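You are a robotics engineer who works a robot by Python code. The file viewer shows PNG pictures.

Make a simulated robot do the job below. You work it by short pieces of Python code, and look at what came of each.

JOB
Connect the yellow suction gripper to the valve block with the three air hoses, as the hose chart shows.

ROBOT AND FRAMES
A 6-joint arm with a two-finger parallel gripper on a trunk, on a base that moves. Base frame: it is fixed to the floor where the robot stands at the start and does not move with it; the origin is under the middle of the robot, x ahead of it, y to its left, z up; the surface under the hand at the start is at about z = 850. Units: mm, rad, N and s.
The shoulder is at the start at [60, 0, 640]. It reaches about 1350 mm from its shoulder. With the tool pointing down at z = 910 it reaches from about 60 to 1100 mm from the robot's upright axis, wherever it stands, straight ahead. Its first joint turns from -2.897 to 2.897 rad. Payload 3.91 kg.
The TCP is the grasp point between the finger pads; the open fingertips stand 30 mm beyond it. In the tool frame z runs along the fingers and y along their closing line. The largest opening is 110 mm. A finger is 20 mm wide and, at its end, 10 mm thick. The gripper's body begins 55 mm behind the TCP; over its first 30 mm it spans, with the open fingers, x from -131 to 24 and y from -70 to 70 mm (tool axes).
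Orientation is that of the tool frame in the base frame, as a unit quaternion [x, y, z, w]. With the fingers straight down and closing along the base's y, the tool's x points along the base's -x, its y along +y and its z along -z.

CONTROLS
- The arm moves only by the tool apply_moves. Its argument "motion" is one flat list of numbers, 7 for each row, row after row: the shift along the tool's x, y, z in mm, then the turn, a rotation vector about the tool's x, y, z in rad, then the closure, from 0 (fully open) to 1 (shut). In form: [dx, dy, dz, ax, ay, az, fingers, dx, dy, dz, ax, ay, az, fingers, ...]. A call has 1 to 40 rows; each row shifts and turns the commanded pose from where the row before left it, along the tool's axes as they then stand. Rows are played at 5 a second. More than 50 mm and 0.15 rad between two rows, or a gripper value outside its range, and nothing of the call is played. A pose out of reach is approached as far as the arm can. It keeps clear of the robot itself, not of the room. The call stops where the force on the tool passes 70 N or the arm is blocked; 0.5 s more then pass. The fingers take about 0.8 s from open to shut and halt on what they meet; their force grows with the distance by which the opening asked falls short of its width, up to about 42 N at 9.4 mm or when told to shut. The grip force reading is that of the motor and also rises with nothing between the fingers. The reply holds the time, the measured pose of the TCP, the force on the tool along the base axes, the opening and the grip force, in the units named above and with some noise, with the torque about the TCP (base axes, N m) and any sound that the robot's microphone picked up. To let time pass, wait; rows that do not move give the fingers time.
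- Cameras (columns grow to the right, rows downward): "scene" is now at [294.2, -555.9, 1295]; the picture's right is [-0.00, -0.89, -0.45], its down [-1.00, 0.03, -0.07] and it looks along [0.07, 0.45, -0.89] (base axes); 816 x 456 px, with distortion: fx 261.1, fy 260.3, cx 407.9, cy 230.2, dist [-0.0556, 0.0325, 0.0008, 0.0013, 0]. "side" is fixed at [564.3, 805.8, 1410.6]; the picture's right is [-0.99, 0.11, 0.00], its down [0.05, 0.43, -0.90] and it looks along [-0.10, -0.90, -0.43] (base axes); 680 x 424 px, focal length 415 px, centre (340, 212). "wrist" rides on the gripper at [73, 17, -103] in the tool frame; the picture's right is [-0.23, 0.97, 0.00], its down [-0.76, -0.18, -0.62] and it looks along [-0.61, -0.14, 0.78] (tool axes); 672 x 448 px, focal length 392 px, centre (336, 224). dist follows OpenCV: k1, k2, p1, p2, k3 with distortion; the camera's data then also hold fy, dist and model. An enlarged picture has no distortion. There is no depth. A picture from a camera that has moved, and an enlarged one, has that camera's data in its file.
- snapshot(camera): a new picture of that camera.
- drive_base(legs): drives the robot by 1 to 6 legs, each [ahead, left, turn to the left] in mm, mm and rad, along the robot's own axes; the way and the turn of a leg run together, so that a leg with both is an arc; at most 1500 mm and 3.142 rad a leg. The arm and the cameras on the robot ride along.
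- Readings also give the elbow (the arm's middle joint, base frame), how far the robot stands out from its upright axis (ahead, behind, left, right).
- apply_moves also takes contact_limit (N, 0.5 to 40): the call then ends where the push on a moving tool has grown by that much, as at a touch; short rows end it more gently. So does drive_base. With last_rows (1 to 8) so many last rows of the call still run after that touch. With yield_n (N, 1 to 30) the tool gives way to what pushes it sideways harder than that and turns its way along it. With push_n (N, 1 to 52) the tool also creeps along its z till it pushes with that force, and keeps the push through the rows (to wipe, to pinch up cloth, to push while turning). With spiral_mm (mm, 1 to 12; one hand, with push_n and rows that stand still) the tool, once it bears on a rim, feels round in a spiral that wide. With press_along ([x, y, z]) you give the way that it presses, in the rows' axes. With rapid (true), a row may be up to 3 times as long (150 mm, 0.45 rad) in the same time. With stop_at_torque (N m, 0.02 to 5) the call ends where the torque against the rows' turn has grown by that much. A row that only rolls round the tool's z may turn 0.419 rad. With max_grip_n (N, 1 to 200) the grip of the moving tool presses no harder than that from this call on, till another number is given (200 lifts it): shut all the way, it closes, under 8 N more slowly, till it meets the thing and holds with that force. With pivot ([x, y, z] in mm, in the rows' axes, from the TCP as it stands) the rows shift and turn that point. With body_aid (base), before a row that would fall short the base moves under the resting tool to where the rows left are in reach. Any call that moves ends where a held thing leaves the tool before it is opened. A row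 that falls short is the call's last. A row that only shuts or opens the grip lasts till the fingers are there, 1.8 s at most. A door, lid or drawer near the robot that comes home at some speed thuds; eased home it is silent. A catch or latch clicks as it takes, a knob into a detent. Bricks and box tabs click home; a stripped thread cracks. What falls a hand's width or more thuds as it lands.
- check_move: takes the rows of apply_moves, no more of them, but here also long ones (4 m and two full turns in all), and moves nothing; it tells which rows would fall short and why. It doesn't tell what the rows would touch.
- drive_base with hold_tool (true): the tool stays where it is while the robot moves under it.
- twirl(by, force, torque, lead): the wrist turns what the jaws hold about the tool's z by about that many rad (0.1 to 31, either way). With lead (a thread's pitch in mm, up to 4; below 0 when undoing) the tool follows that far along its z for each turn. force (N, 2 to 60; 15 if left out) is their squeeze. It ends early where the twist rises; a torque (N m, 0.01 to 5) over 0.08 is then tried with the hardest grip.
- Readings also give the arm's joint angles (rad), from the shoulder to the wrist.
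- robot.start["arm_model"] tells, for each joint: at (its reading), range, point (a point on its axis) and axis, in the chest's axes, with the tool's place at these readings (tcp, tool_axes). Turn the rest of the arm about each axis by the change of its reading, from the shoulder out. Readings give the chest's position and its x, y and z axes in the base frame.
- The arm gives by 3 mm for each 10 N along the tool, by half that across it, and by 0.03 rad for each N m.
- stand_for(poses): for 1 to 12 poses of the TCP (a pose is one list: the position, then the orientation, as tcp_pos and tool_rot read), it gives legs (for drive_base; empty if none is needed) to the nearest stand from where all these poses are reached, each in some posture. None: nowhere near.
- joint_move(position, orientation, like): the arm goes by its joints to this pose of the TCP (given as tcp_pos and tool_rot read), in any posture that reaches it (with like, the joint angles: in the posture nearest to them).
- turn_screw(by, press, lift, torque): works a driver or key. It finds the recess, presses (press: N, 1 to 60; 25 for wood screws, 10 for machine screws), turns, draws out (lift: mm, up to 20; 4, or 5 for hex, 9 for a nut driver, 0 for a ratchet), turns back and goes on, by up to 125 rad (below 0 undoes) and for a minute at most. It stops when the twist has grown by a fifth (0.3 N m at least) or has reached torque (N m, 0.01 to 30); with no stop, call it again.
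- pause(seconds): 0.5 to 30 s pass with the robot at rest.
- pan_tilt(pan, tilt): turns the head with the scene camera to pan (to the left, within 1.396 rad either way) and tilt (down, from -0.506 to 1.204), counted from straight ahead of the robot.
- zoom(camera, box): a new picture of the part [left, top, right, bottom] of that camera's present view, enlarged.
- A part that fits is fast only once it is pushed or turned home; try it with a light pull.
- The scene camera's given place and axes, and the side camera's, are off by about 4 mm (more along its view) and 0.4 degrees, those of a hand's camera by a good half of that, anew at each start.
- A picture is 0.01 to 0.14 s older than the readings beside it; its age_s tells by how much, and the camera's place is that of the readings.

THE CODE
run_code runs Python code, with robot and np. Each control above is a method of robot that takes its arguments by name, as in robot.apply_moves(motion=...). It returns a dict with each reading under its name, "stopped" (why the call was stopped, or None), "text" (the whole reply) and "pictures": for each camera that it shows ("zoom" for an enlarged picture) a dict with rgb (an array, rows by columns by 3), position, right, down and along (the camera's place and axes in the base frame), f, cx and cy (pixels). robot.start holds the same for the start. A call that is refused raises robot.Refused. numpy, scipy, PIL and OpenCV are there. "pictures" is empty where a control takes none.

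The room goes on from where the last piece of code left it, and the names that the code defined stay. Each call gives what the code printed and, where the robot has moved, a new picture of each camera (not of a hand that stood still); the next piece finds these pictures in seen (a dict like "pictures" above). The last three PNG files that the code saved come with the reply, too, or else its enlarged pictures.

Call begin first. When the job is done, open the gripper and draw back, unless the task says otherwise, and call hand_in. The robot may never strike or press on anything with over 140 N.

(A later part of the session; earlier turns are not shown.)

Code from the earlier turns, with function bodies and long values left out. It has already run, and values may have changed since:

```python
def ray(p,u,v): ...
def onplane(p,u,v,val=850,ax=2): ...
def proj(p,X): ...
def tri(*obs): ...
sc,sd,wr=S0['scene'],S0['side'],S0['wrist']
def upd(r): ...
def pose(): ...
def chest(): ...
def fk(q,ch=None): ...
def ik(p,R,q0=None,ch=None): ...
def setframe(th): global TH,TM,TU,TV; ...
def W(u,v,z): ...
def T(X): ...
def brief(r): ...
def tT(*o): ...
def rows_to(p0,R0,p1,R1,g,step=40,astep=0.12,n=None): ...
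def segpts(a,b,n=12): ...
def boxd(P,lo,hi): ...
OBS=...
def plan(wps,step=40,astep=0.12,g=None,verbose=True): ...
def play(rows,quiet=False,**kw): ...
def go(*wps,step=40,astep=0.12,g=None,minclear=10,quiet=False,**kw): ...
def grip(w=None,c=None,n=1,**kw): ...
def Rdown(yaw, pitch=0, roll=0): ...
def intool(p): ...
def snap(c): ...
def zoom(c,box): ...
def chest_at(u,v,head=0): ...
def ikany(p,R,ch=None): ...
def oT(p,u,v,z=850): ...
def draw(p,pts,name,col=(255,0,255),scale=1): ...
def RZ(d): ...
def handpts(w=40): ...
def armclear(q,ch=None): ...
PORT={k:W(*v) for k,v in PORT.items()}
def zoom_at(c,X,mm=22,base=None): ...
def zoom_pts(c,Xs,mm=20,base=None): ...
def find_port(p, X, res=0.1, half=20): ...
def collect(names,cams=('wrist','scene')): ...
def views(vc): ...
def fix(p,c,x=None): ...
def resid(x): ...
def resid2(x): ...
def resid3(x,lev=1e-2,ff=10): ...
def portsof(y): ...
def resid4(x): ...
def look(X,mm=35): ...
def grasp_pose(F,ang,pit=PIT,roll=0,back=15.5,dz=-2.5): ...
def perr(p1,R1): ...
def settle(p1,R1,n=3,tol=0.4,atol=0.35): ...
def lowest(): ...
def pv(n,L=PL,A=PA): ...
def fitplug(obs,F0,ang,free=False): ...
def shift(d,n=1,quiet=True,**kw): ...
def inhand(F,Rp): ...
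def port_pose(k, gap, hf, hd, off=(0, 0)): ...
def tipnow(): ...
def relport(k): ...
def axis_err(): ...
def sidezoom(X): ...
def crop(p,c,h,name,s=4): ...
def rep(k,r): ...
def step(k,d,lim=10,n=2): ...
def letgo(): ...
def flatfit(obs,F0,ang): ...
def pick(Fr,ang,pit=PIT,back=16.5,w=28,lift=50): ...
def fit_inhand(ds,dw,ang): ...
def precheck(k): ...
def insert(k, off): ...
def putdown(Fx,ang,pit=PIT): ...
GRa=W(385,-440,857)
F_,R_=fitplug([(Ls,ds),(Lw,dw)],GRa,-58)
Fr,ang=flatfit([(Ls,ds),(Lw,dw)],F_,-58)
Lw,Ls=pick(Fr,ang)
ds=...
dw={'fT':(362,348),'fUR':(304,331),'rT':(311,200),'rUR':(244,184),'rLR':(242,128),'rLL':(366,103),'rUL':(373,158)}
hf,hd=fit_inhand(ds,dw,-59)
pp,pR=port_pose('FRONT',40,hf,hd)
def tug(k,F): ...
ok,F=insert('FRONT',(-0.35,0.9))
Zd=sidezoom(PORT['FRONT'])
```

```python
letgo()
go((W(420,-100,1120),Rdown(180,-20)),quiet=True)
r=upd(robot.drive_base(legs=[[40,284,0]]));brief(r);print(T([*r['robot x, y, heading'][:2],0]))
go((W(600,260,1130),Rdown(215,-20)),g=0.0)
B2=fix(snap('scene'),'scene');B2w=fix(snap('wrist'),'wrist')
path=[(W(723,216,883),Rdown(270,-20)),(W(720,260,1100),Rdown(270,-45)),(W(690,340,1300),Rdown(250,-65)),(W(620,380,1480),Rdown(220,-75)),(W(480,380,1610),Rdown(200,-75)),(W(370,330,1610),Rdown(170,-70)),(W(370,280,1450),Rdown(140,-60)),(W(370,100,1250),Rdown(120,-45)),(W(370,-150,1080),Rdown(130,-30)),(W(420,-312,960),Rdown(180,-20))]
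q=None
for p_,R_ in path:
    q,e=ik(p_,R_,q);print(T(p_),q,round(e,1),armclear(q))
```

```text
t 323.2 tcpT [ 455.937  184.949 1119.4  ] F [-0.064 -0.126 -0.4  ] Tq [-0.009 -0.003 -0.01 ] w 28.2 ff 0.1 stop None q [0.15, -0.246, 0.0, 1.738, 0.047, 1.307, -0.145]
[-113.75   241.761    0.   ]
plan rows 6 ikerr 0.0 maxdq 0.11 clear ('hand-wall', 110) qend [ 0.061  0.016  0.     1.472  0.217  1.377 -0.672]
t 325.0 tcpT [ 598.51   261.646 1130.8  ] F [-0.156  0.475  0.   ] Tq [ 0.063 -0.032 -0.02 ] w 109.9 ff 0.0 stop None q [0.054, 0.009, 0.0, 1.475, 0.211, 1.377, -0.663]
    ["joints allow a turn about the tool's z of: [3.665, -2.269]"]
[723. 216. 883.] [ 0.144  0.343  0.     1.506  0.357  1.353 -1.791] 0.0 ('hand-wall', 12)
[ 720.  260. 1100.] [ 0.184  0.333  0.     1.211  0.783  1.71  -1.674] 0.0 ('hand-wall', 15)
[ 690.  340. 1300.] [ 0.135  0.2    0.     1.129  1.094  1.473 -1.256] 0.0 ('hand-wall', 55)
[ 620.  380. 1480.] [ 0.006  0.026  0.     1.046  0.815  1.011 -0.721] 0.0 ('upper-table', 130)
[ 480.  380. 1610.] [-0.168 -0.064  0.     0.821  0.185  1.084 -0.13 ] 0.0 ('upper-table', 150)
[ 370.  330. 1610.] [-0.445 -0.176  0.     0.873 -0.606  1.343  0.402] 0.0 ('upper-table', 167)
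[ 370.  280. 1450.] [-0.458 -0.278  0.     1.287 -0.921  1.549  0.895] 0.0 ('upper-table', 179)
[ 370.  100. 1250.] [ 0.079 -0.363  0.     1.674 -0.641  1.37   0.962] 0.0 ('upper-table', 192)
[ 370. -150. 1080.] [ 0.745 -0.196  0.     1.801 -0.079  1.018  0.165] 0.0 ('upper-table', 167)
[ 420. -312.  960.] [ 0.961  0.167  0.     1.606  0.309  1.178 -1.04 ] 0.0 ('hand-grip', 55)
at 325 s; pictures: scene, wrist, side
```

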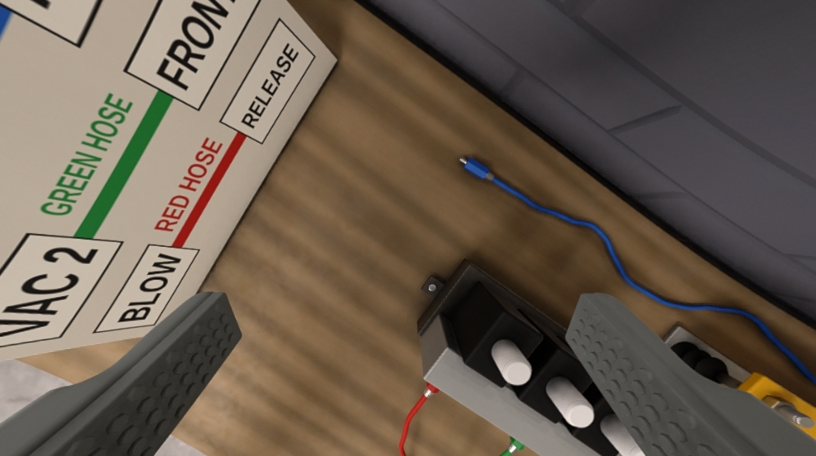

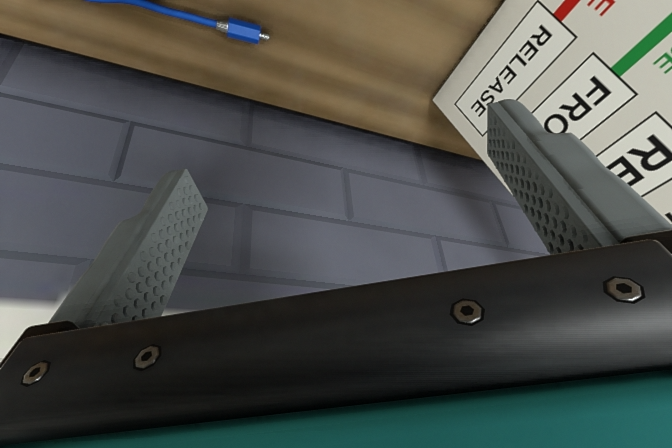

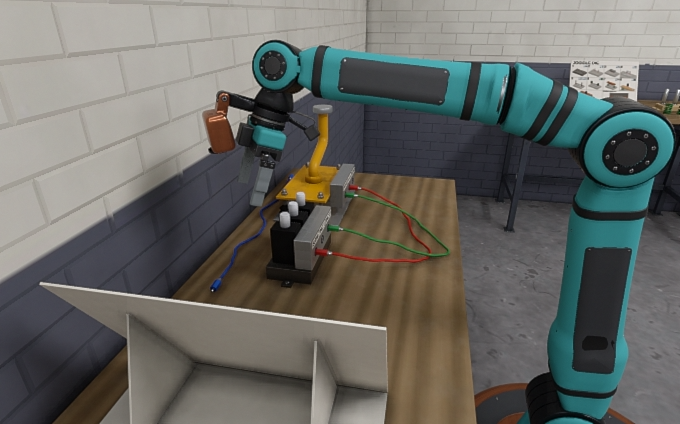

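```python
print('wall',tT((B2,610,130),(B2w,132,122)),tT((B2,679,105),(B2w,119,178)))
print('table edge',oT(B2,500,108),oT(B2,700,255),oT(B2w,100,66),oT(B2w,300,117))
print('plug front',tT((B2,467,163),(B2w,259,35)),oT(B2,467,163,857),oT(B2w,259,35,857))
print('plug rear',tT((B2,486,174),(B2w,229,28)))
print('valve corner',oT(B2,467,261,882),'tab',oT(B2,430,277,853),'chart corner',oT(B2,337,60,853))
```

```text
wall (array([828.424, 157.164, 898.078]), [0.8, 0.8]) (array([823.241, 160.127, 971.758]), [1.1, 1.1])
table edge [802.123 263.179 850.   ] [803.7   -60.901 850.   ] [810.954 121.155 850.   ] [810.269 325.886 850.   ]
plug front (array([722.145, 257.285, 857.2  ]), [0.3, 0.3]) [722.023 257.553 857.   ] [722.465 257.036 857.   ]
plug rear (array([724.731, 230.452, 857.383]), [0.1, 0.1])
valve corner [624.403 192.774 882.   ] tab [578.292 210.427 853.   ] chart corner [733.33 459.83 853.  ]
at 325 s; pictures: none, as the robot has not moved
```

```python
OBS['wall']=([820,-2000,0],[900,2000,3000])
BL1=W(722.1,257.3,857)
gp,gR=grasp_pose(BL1,95)
grip(w=30,quiet=True)
go((W(680,260,1090),Rdown(260,-20)),(gp+W(-10,0,130),gR),(gp+[0,0,50],gR),step=25,astep=0.08)
Lw,Ls=look(BL1+W(0,-14,0),36)
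```

```text
plan rows 18 ikerr 0.0 maxdq 0.16 clear ('hand-wall', 21) qend [ 0.123  0.339  0.     1.419  0.347  1.46  -1.821]
t 330.1 tcpT [724.915 231.331 933.3  ] F [-0.41   0.286 -0.3  ] Tq [-0.006 -0.044  0.01 ] w 29.6 ff 0.0 stop None q [0.12, 0.333, 0.0, 1.422, 0.346, 1.461, -1.815]
    ["joints allow a turn about the tool's z of: [4.712, -1.047]"]
at 331 s; pictures: scene, wrist, side, 419_zoom.png, 421_zoom.png
```

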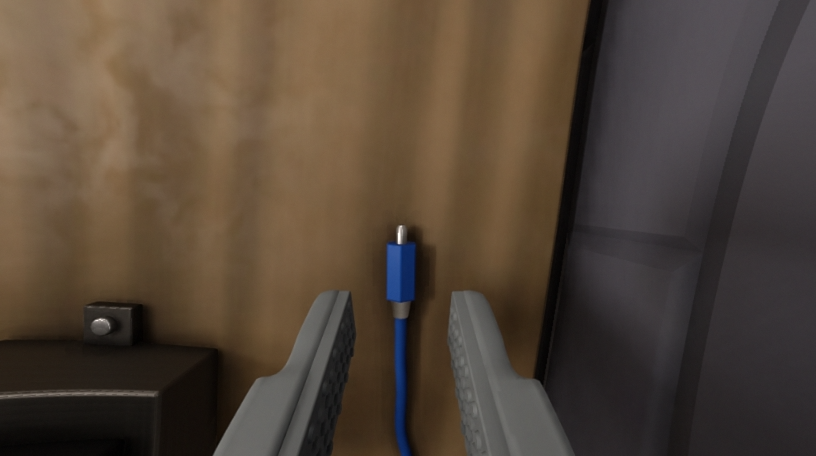

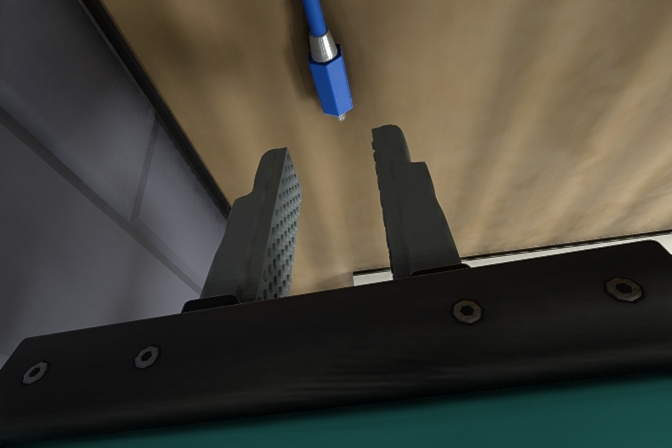

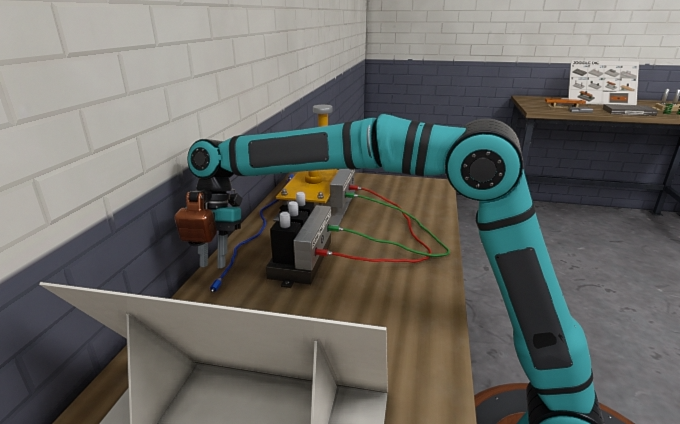

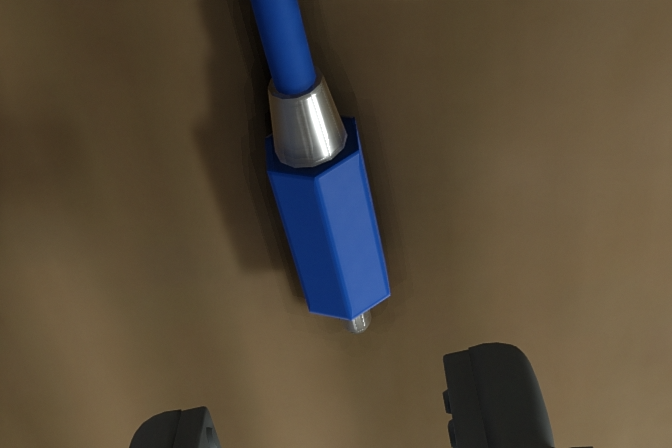

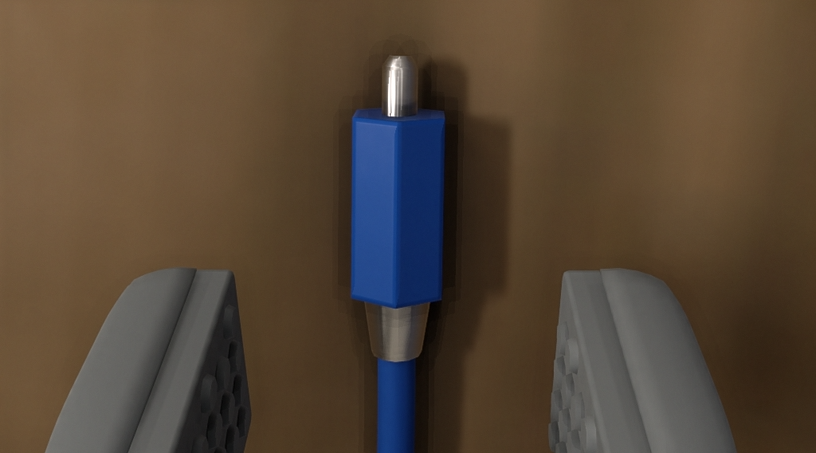

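```python
ds={'fT':(399,120),'fUL':(352,116),'fUR':(446,117),'rT':(396,308),'rUL':(351,299),'rUR':(442,300)}
dw={'fT':(350,320),'fUL':(391,295),'fUR':(309,312),'rT':(315,178),'rUR':(267,171),'rUL':(360,149),'rLL':(355,117),'rLR':(266,137)}
F_,R_=fitplug([(Ls,ds),(Lw,dw)],BL1,95)
Fr,ang=flatfit([(Ls,ds),(Lw,dw)],F_,95)
Lw,Ls=pick(Fr,ang,back=16)
```

```text
F [721.057 259.326 854.956] yaw,pitch,roll [94.079  0.272 -0.057] L,A [28.009  7.002] rms 0.23
flat [721.039 258.855 857.   ] 94.02601301613886 rms 0.71
settle [0.655 2.535 0.709] [ 0.109  0.402 -0.098]
t 336.3 tcpT [722.705 232.288 881.8  ] F [0.954 1.261 1.2  ] Tq [ 0.044 -0.006 -0.01 ] w 27.7 ff 0.1 stop stopped in row 13: the force on the tool changed by as much as was asked; the commanded pose now lies on the row's line, as far along as the tool got q [0.117, 0.339, 0.0, 1.508, 0.347, 1.363, -1.829]
    ["joints allow a turn about the tool's z of: [4.712, -1.047]", "stopped in row 13: the force on the tool changed by as much as was asked; the commanded pose now lies on the row's line, as far along as the tool got"]
lowest 850.1529744064446 (array([-0.178, -0.371, -0.891]), array([-0.2  , -0.094, -0.018]))
t 338.4 tcpT [722.425 233.459 882.4  ] F [-1.044 -0.028 -0.2  ] Tq [-0.003 -0.022 -0.01 ] w 14.4 ff 41.9 stop None q [0.117, 0.339, 0.0, 1.504, 0.346, 1.367, -1.827]
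    ['mean force: [0.29, -0.04, -0.32]', "joints allow a turn about the tool's z of: [4.712, -1.047]"]
t 339.8 tcpT [722.237 234.029 933.3  ] F [ 0.032  0.221 -0.2  ] Tq [0.022 0.028 0.   ] w 14.4 ff 41.9 stop None q [0.117, 0.326, 0.0, 1.431, 0.34, 1.449, -1.798]
    ["joints allow a turn about the tool's z of: [4.712, -1.222]"]
at 340 s; pictures: scene, wrist, side, 433_zoom.png, 435_zoom.png
```

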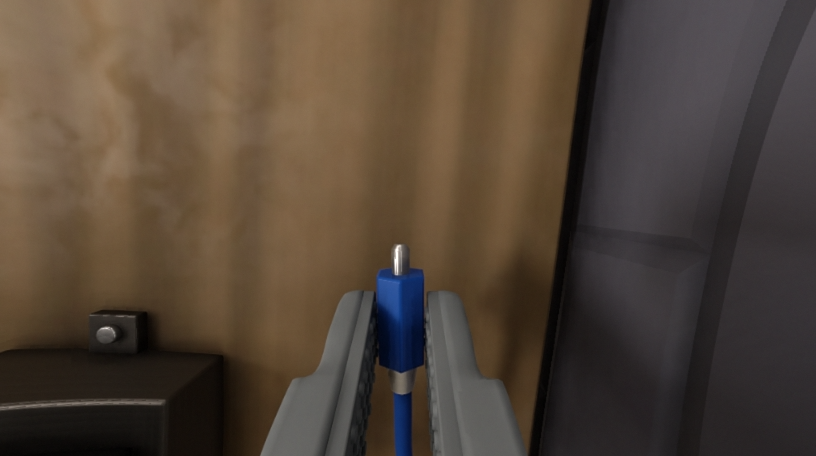

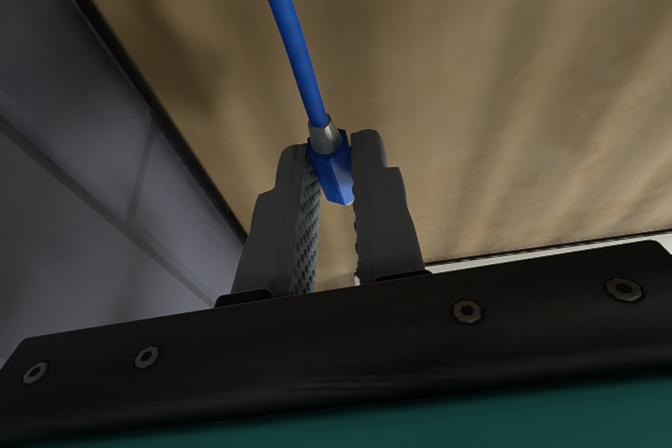

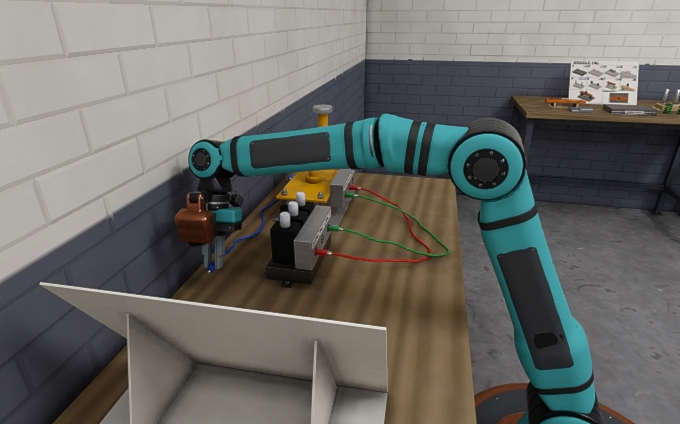

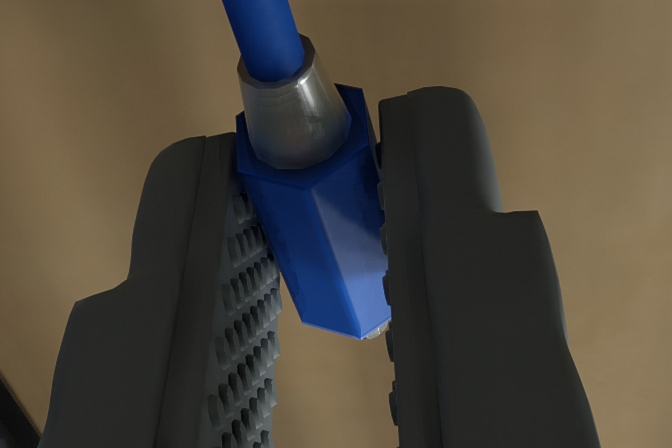

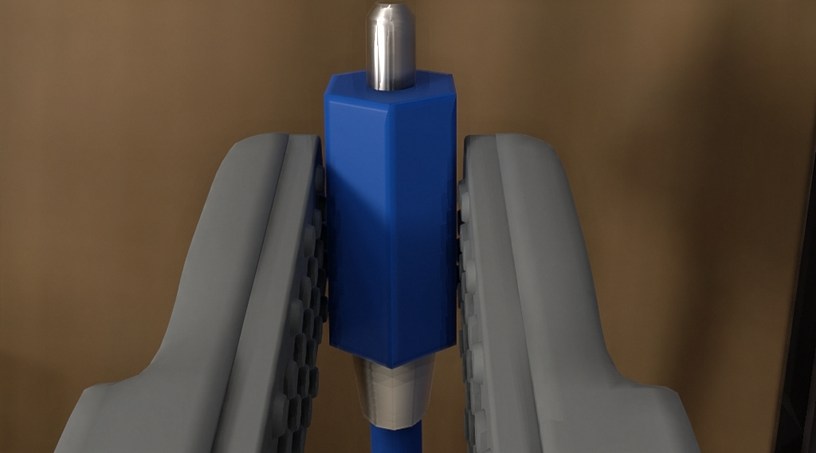

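```python
ds={'fT':(390,106),'fUL':(324,94),'fUR':(457,95),'fLL':(331,73),'fLR':(452,73),'rT':(392,368),'rUL':(329,344),'rUR':(456,343)}
dw={'fT':(361,339),'fUR':(302,322),'rT':(307,190),'rUR':(238,174),'rLR':(236,117),'rLL':(363,90),'rUL':(370,146)}
hf,hd=fit_inhand(ds,dw,94)
r=go((W(712,280,1100),Rdown(270,-42)),(W(700,340,1290),Rdown(255,-62)),step=20,astep=0.06,contact_limit=4)
Zd=zoom('side',[100,60,420,330])
```

```text
F [720.204 260.23  906.802] yaw,pitch,roll [94.291 -0.895  1.072] L,A [28.001  6.998] rms 0.05
in hand: F [-16.053   0.536  33.471] dir [-0.947  0.005  0.322] pitch 18.8
F [720.215 259.475 906.943] yaw,pitch,roll [94.321  0.314  0.28 ] L,A [28.  7.] rms 0.03
in hand: F [-15.391   0.577  33.084] dir [-0.94   0.005  0.342] pitch 20.0
F [720.213 260.167 906.548] yaw,pitch,roll [94.423 -0.26   0.613] L,A [27.999  7.002] rms 0.07
in hand: F [-15.909   0.532  33.689] dir [-0.943  0.007  0.333] pitch 19.4
plan rows 19 ikerr 0.0 maxdq 0.10 clear ('hand-wall', 27) qend [ 0.131  0.248  0.     1.062  1.065  1.568 -1.276]
t 355.9 tcpT [ 699.716  337.683 1289.3  ] F [-0.635 -0.63  -0.3  ] Tq [-0.028 -0.009  0.01 ] w 14.4 ff 42.1 stop None q [0.129, 0.244, 0.0, 1.065, 1.066, 1.569, -1.278]
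    ["joints allow a turn about the tool's z of: [4.189, -1.745]"]
at 356 s; pictures: scene, wrist, side, 438_zoom.png
```

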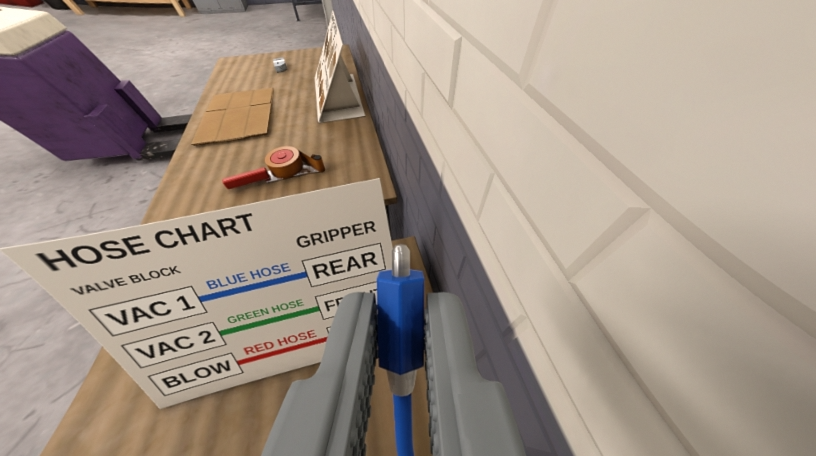

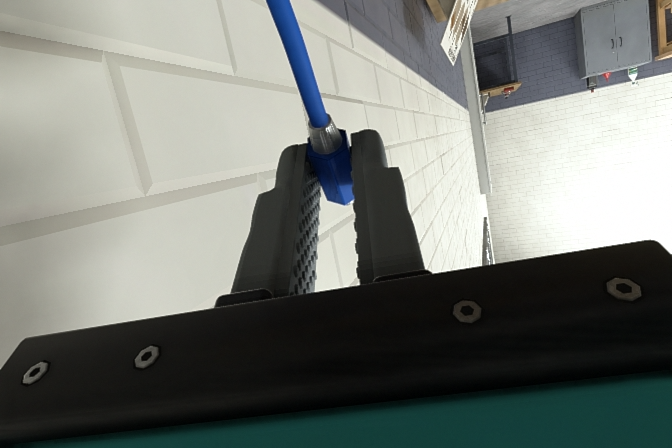

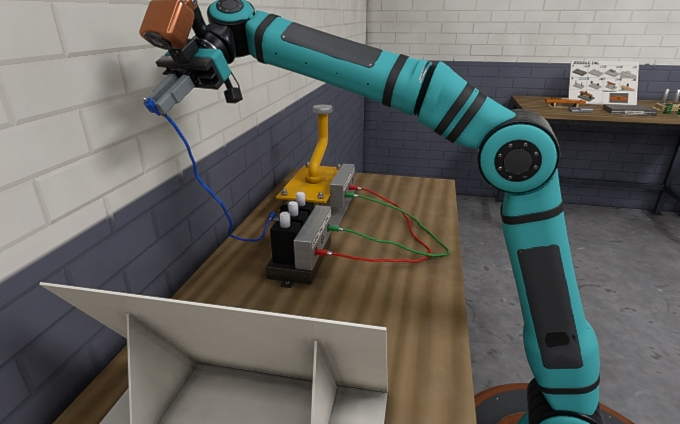

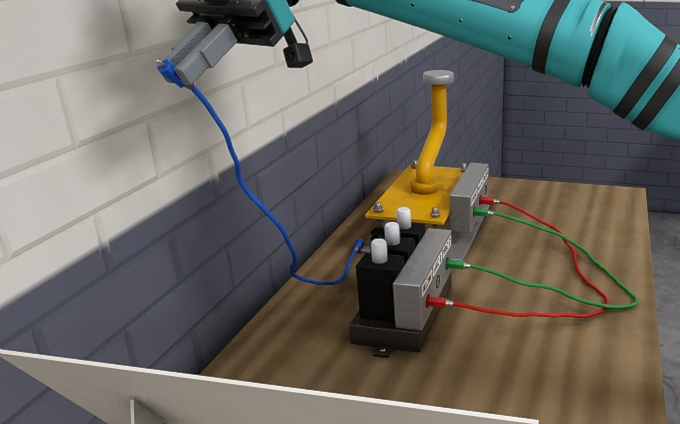

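```python
r=go((W(690,390,1430),Rdown(235,-72)),(W(640,400,1520),Rdown(215,-78)),step=20,astep=0.06,contact_limit=4)
Zd=zoom('side',[100,100,420,330])
```

```text
plan rows 15 ikerr 0.0 maxdq 0.14 clear ('hand-wall', 63) qend [-0.055  0.079  0.     0.913  0.677  0.94  -0.566]
t 367.4 tcpT [ 638.709  400.567 1520.7  ] F [-0.41   0.286 -0.4  ] Tq [ 0.006 -0.019 -0.01 ] w 14.4 ff 42.4 stop None q [-0.063, 0.077, 0.0, 0.915, 0.67, 0.934, -0.559]
    ["joints allow a turn about the tool's z of: [3.491, -2.443]"]
at 367 s; pictures: scene, wrist, side, 441_zoom.png
```

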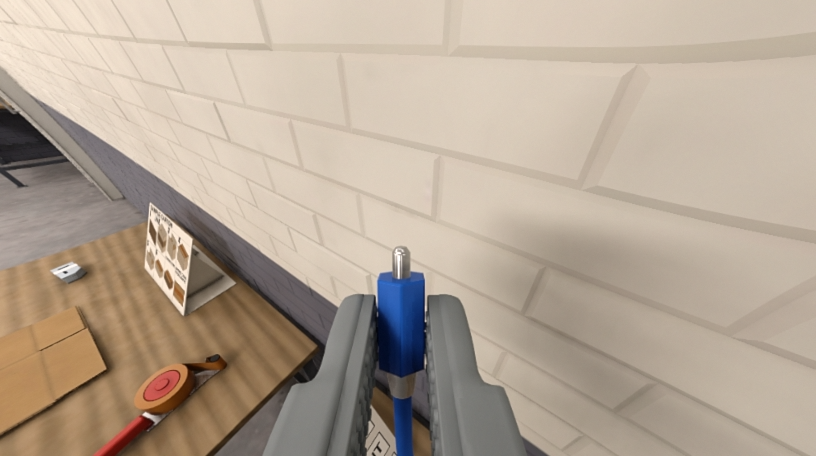

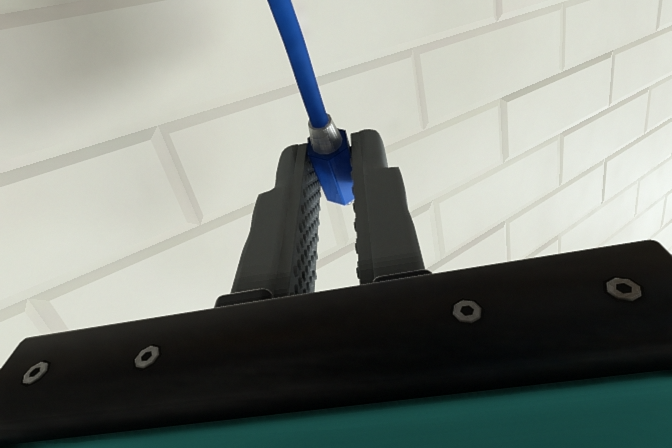

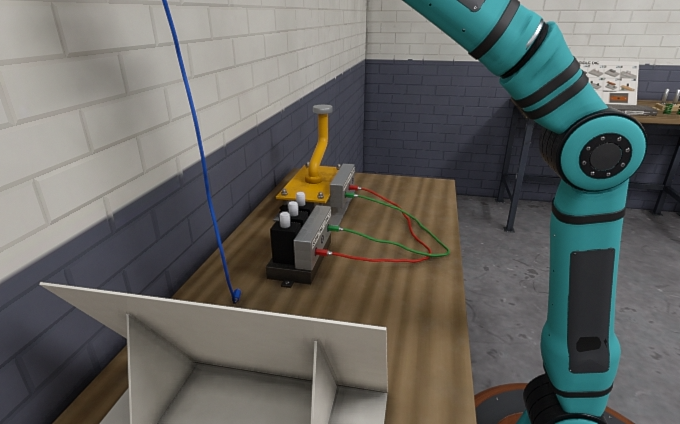

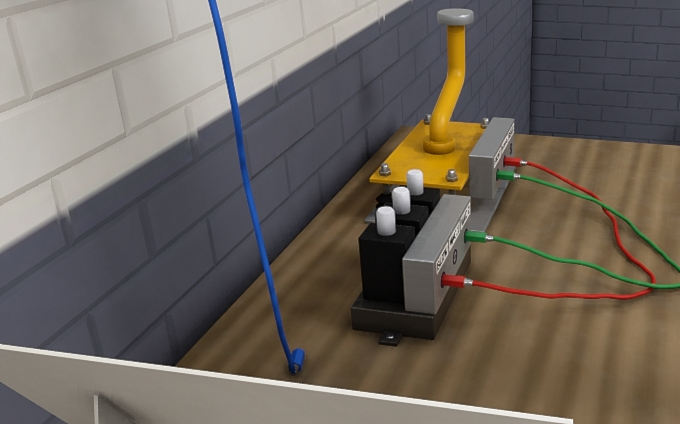

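```python
o,d=ray(Zd,295,360);print(T(o+d*(857-o[2])/d[2]))
r=go((W(600,380,1600),Rdown(205,-82)),step=10,astep=0.04,contact_limit=4)
Zd=zoom('side',[100,100,420,330])
r=go((W(500,360,1620),Rdown(180,-80)),(W(400,310,1620),Rdown(150,-75)),step=10,astep=0.04)
upd(robot.pause(seconds=3))
Zd=zoom('side',[200,100,520,380])
```

```text
[663.412 263.404 857.   ]
plan rows 10 ikerr 0.0 maxdq 0.13 clear ('upper-table', 116) qend [-0.08   0.079  0.     0.757  0.431  0.927 -0.317]
t 371.6 tcpT [ 600.495  381.047 1600.   ] F [-0.314  0.634 -0.5  ] Tq [ 0.025 -0.013 -0.02 ] w 14.4 ff 41.9 stop None q [-0.089, 0.084, 0.0, 0.745, 0.422, 0.93, -0.309]
    ["joints allow a turn about the tool's z of: [3.316, -2.618]"]
plan rows 26 ikerr 0.0 maxdq 0.27 clear ('upper-table', 130) qend [-0.504 -0.096  0.     0.826 -0.998  1.436  0.622]
t 377.6 tcpT [ 398.908  310.937 1620.5  ] F [-0.285 -0.094 -0.6  ] Tq [0.025 0.019 0.02 ] w 14.4 ff 42.0 stop None q [-0.52, -0.089, 0.0, 0.819, -1.018, 1.445, 0.627]
    ["joints allow a turn about the tool's z of: [2.269, -3.491]"]
at 381 s; pictures: scene, wrist, side, 444_zoom.png, 447_zoom.png
```

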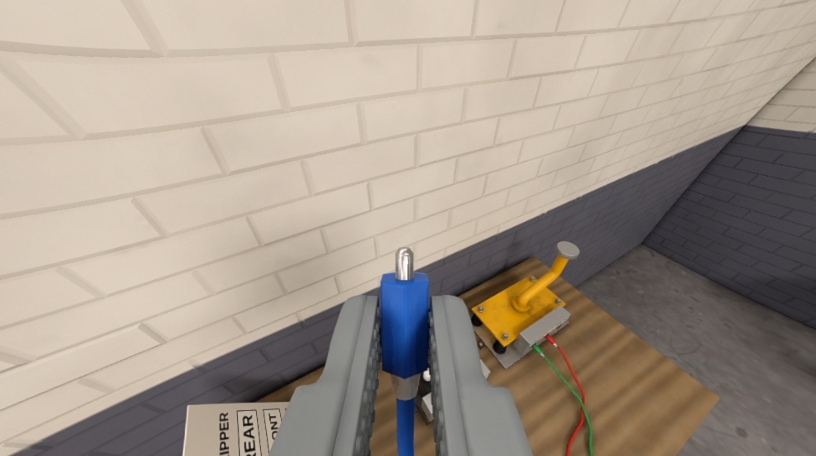

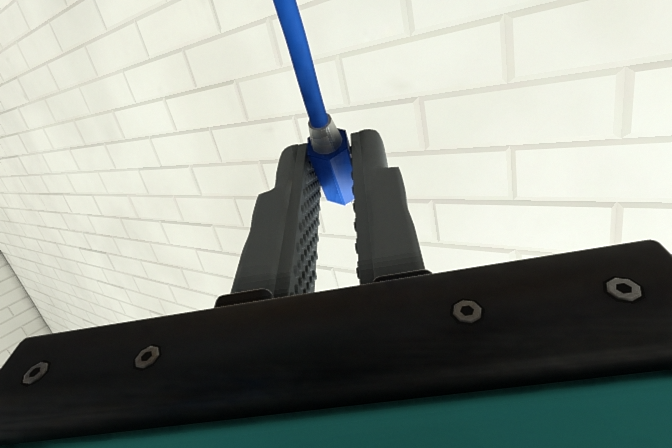

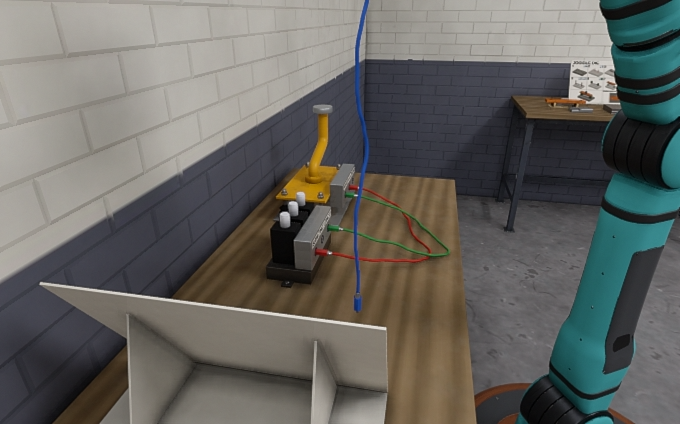

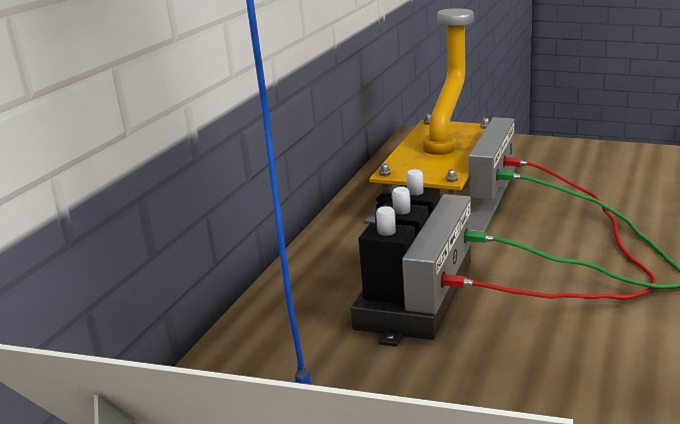

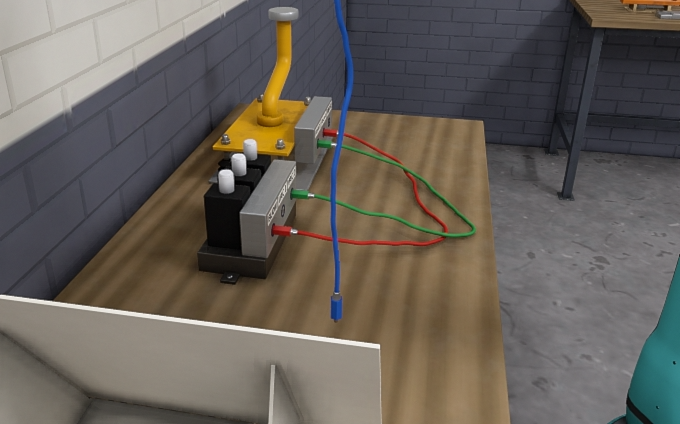

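```python
r=go((W(375,290,1590),Rdown(140,-72)),(W(365,215,1500),Rdown(130,-68)),(W(360,80,1380),Rdown(120,-58)),step=12,astep=0.05)
Zd=zoom('side',[200,100,520,380])
r=go((W(360,-90,1210),Rdown(115,-42)),(W(375,-250,1070),Rdown(125,-28)),step=15,astep=0.05)
Zd=zoom('side',[250,130,500,380])
```

```text
plan rows 30 ikerr 0.0 maxdq 0.11 clear ('upper-table', 158) qend [ 0.071 -0.332  0.     1.466 -0.805  1.372  0.883]
t 387.2 tcpT [ 359.511   78.061 1380.7  ] F [ 0.41  -0.286 -0.3  ] Tq [-0.003  0.041  0.   ] w 14.4 ff 42.0 stop None q [0.063, -0.335, 0.0, 1.468, -0.815, 1.375, 0.883]
    ["joints allow a turn about the tool's z of: [2.094, -3.84]"]
plan rows 31 ikerr 0.0 maxdq 0.12 clear ('hand-pole', 148) qend [ 0.856 -0.057  0.     1.683 -0.062  1.032  0.135]
t 394.9 tcpT [ 375.275 -249.204 1069.7  ] F [ 0.063 -0.19  -1.   ] Tq [0.016 0.047 0.   ] w 14.4 ff 42.0 stop None q [0.852, -0.065, 0.0, 1.686, -0.07, 1.037, 0.143]
    ["joints allow a turn about the tool's z of: [2.793, -3.142]"]
at 395 s; pictures: scene, wrist, side, 450_zoom.png, 452_zoom.png
```

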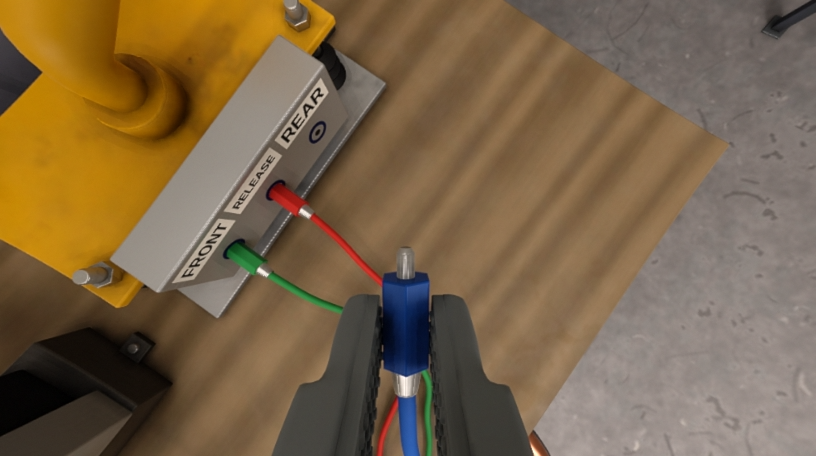

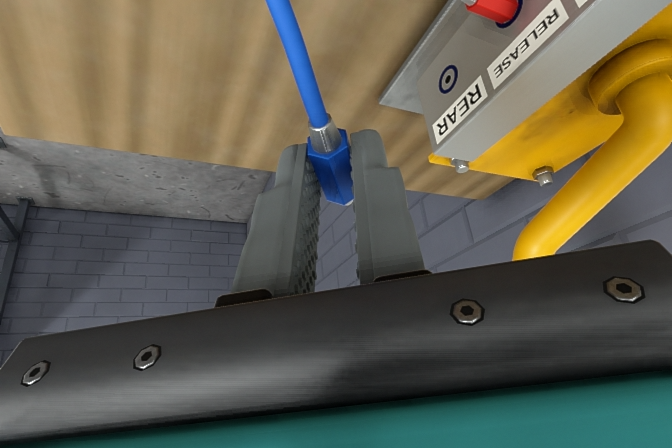

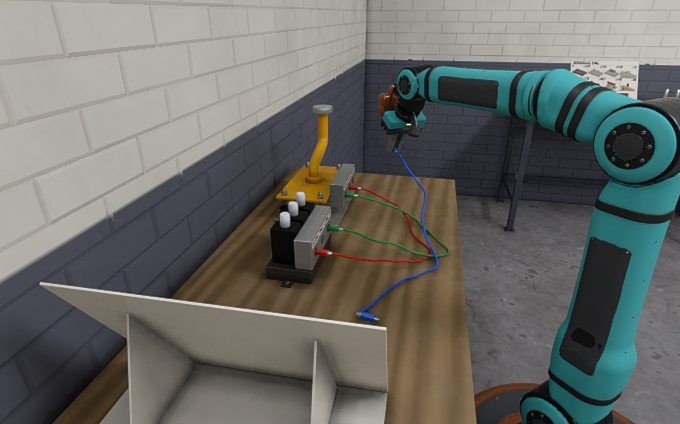

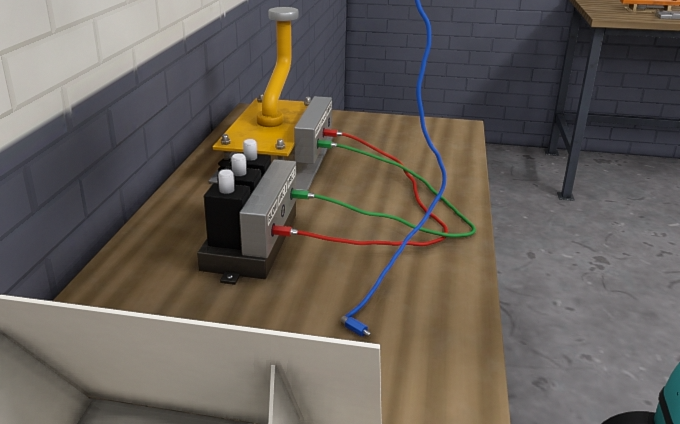

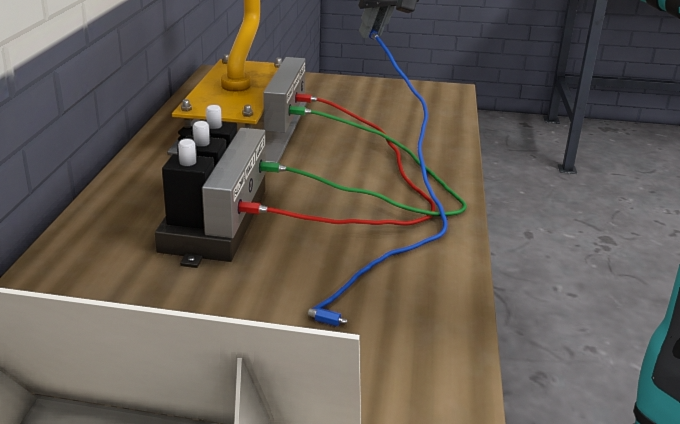

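```python
pp,pR=port_pose('REAR',40,hf,hd);print(T(pp))
r=go((W(410,-315,1000),Rdown(155,-20)),(pp+W(-10,-5,10),pR),(pp,pR),step=15,astep=0.06)
Zs,Zw,Zd=precheck('REAR')
```

```text
[ 447.245 -312.138  941.197]
plan rows 19 ikerr 0.0 maxdq 0.18 clear ('hand-grip', 32) qend [ 0.924  0.198  0.     1.599  0.294  1.149 -1.006]
t 399.3 tcpT [ 446.909 -311.75   939.9  ] F [ 1.109  0.47  -0.1  ] Tq [-0.019 -0.006 -0.01 ] w 14.4 ff 42.7 stop None q [0.927, 0.19, 0.0, 1.606, 0.304, 1.147, -1.007]
    ["joints allow a turn about the tool's z of: [4.014, -1.92]"]
rel by readings [-30.442   0.439  -1.102] [-0.333  0.475]
scene pred port [390.717  36.891] tip [388.651 305.383]
s.png origin 266 151 scale 5
side pred port [179.325 293.556] tip [451.589 325.573] px/mm 9.087927420601064
at 400 s; pictures: scene, wrist, side, s.png, h.png
```

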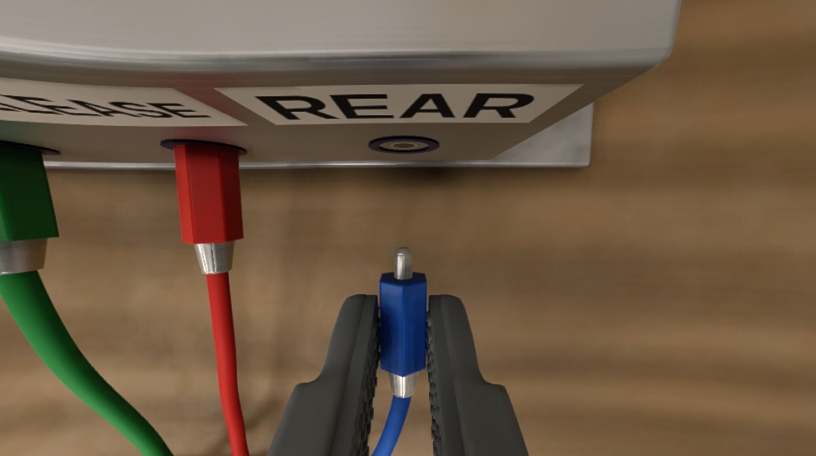

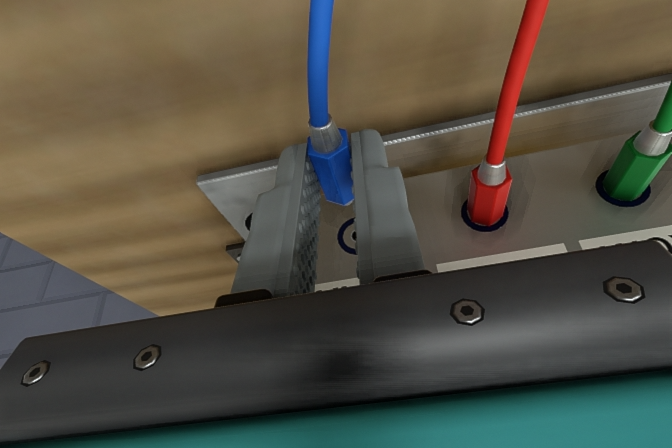

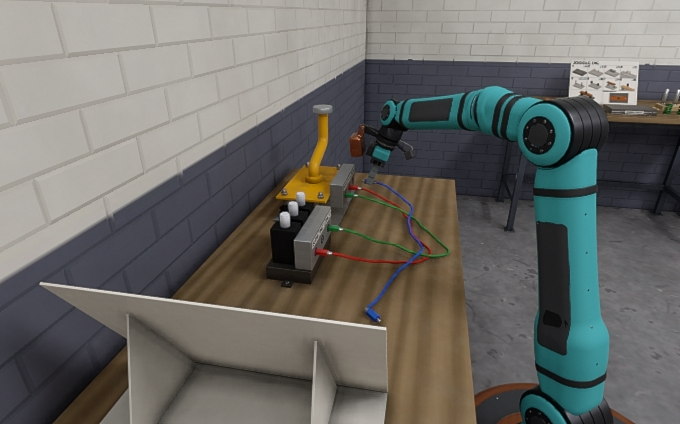

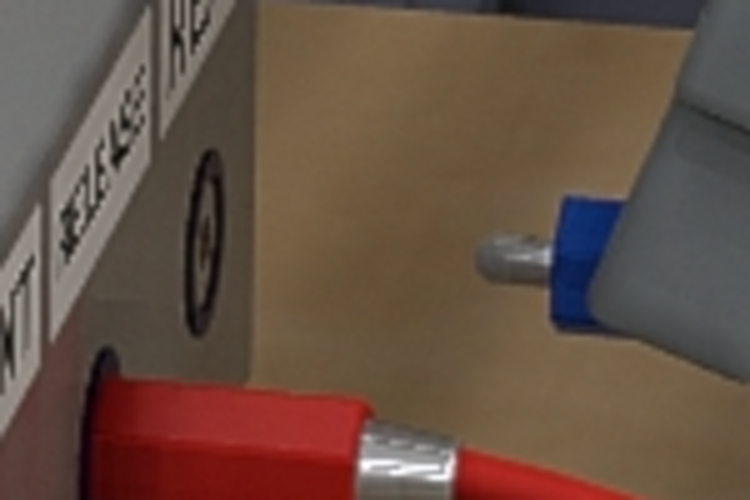

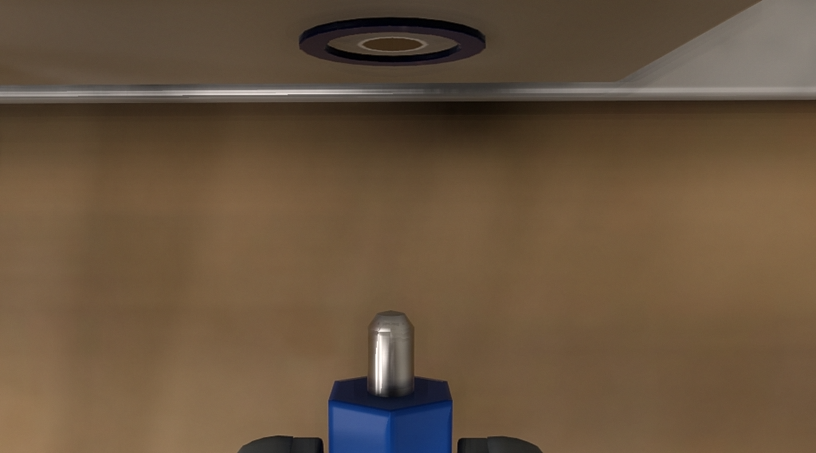

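```python
ok,F=insert('REAR',(0.3,0.8));print(ok)
Zd=sidezoom(PORT['REAR']);crop(Zd,proj(Zd,PORT['REAR'])+[20,-8],50,'s.png',5)
if ok: held=tug('REAR',F)
```

```text
want [ 0.139 -1.902] now [-5.934 -0.012 -0.784]
rel [-4.1  0.1 -0.6] F [ 0.   0.1 -0.6] w 14.4 []
rel [-2.1 -0.3 -2.6] F [ 0.1  0.3 -0.1] w 14.4 []
rel [-0.4  0.1 -1.4] F [-1.2 -0.2  1.6] w 14.4 []
rel [ 1.3 -0.6 -2.5] F [-2.1 -0.   2.1] w 14.4 []
rel [ 1.5  0.2 -1.1] F [-4.2  0.1  2. ] w 14.4 []
rel [ 3.4  0.4 -1.3] F [-6.5  0.7  1.5] w 14.4 []
rel [ 3.9  0.3 -1.2] F [-8.7  1.4  1. ] w 14.4 []
rel [ 5.4 -0.6 -1.4] F [-11.9   1.9   0.4] w 14.4 []
rel [ 8.2 -0.1 -2. ] F [-9.9  1.6  0. ] w 14.4 []
rel [ 9.   0.  -1.7] F [-9.6  1.7  0.1] w 14.4 ['heard: snap']
rel [ 9.6 -0.  -1.4] F [-14.2  -0.5  -0.1] w 14.4 []
rel [ 9.5  0.1 -1.5] F [-22.   -0.3  -0.9] w 14.4 []
True
s.png origin 246 151 scale 5
rel [ 9.6 -0.1 -1.4] F [-16.7   1.    1.7] w 14.4 []
rel [ 9.5 -0.1 -1.4] F [-10.6  -1.7   2.1] w 14.4 []
rel [ 9.5 -0.  -1.4] F [-3.2 -3.   1.3] w 14.4 []
rel [ 9.5  0.  -1.3] F [-0.2 -1.   1.9] w 14.4 []
rel [ 9.5  0.1 -1.3] F [ 3.8 -1.   2.5] w 14.4 []
HELD
rel [ 9.4  0.1 -1.4] F [ 1.5 -0.5  2.1] w 14.4 []
at 423 s; pictures: scene, wrist, side, s.png
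```

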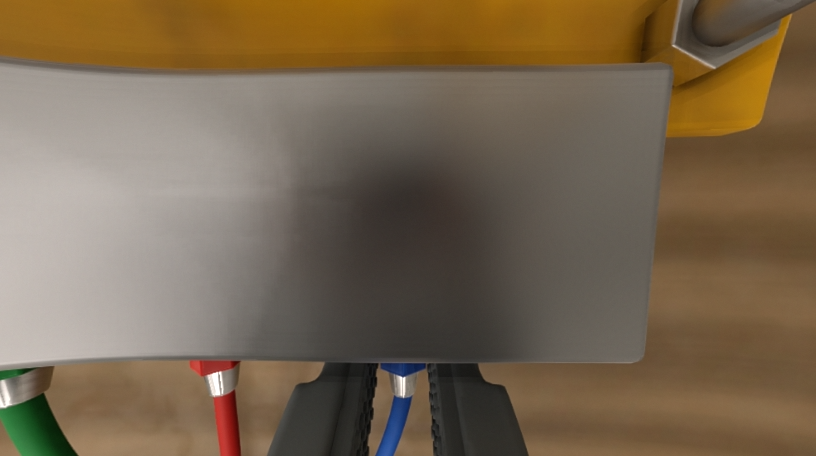

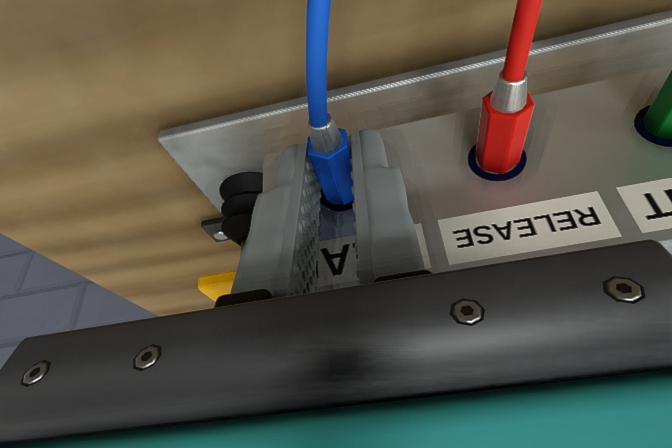

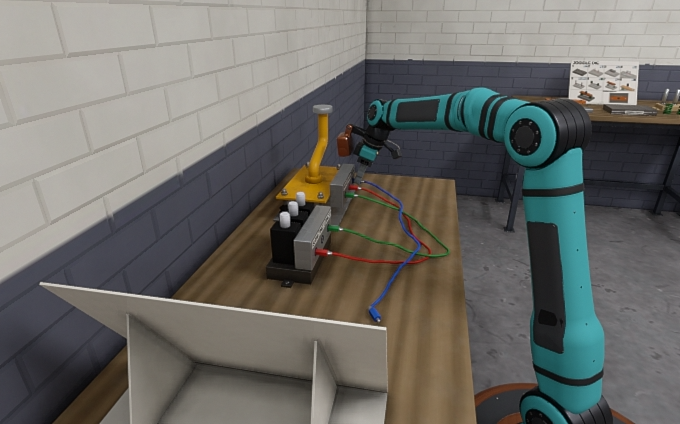

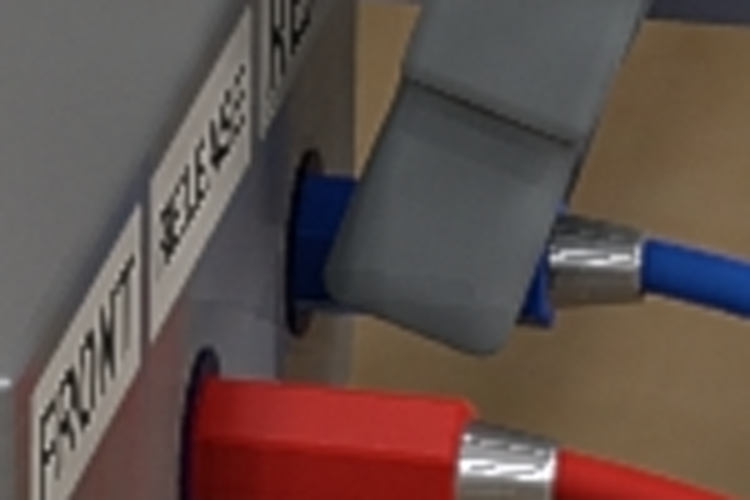

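```python
letgo()
go((W(420,-250,1080),Rdown(180,-20)),(W(380,330,1080),Rdown(220,-20)),quiet=True)
r=upd(robot.drive_base(legs=[[-30,-260,0]],hold_tool=True));brief(r);print(T([*r['robot x, y, heading'][:2],0]))
BL2=onplane(sd,375,314,857)+W(0,10,0);print(T(BL2))
gp,gR=grasp_pose(BL2+W(-7,12,0),118)
go((gp+[0,0,110],gR),g=1-34/110)
Lw,Ls=look(BL2,45)
```

```text
t 437.2 tcpT [ 378.267  329.201 1076.4  ] F [-0.604 -0.725  0.4  ] Tq [-0.009 -0.003 -0.01 ] w 28.3 ff 0.0 stop None q [-0.628, -0.155, 0.0, 1.742, 0.017, 1.208, -0.061]
[-142.443  -19.491    0.   ]
[356.597 272.048 857.   ]
plan rows 12 ikerr 0.0 maxdq 0.18 clear ('hand-valve', 125) qend [-0.409 -0.124  0.     1.868  0.354  1.43  -1.695]
t 440.1 tcpT [360.959 262.133 992.   ] F [ 0.409 -0.602 -0.3  ] Tq [0.006 0.013 0.   ] w 34.5 ff 0.1 stop None q [-0.414, -0.127, 0.0, 1.869, 0.358, 1.426, -1.688]
    ["joints allow a turn about the tool's z of: [4.712, -1.222]"]
at 441 s; pictures: scene, wrist, side, 488_zoom.png, 490_zoom.png
```

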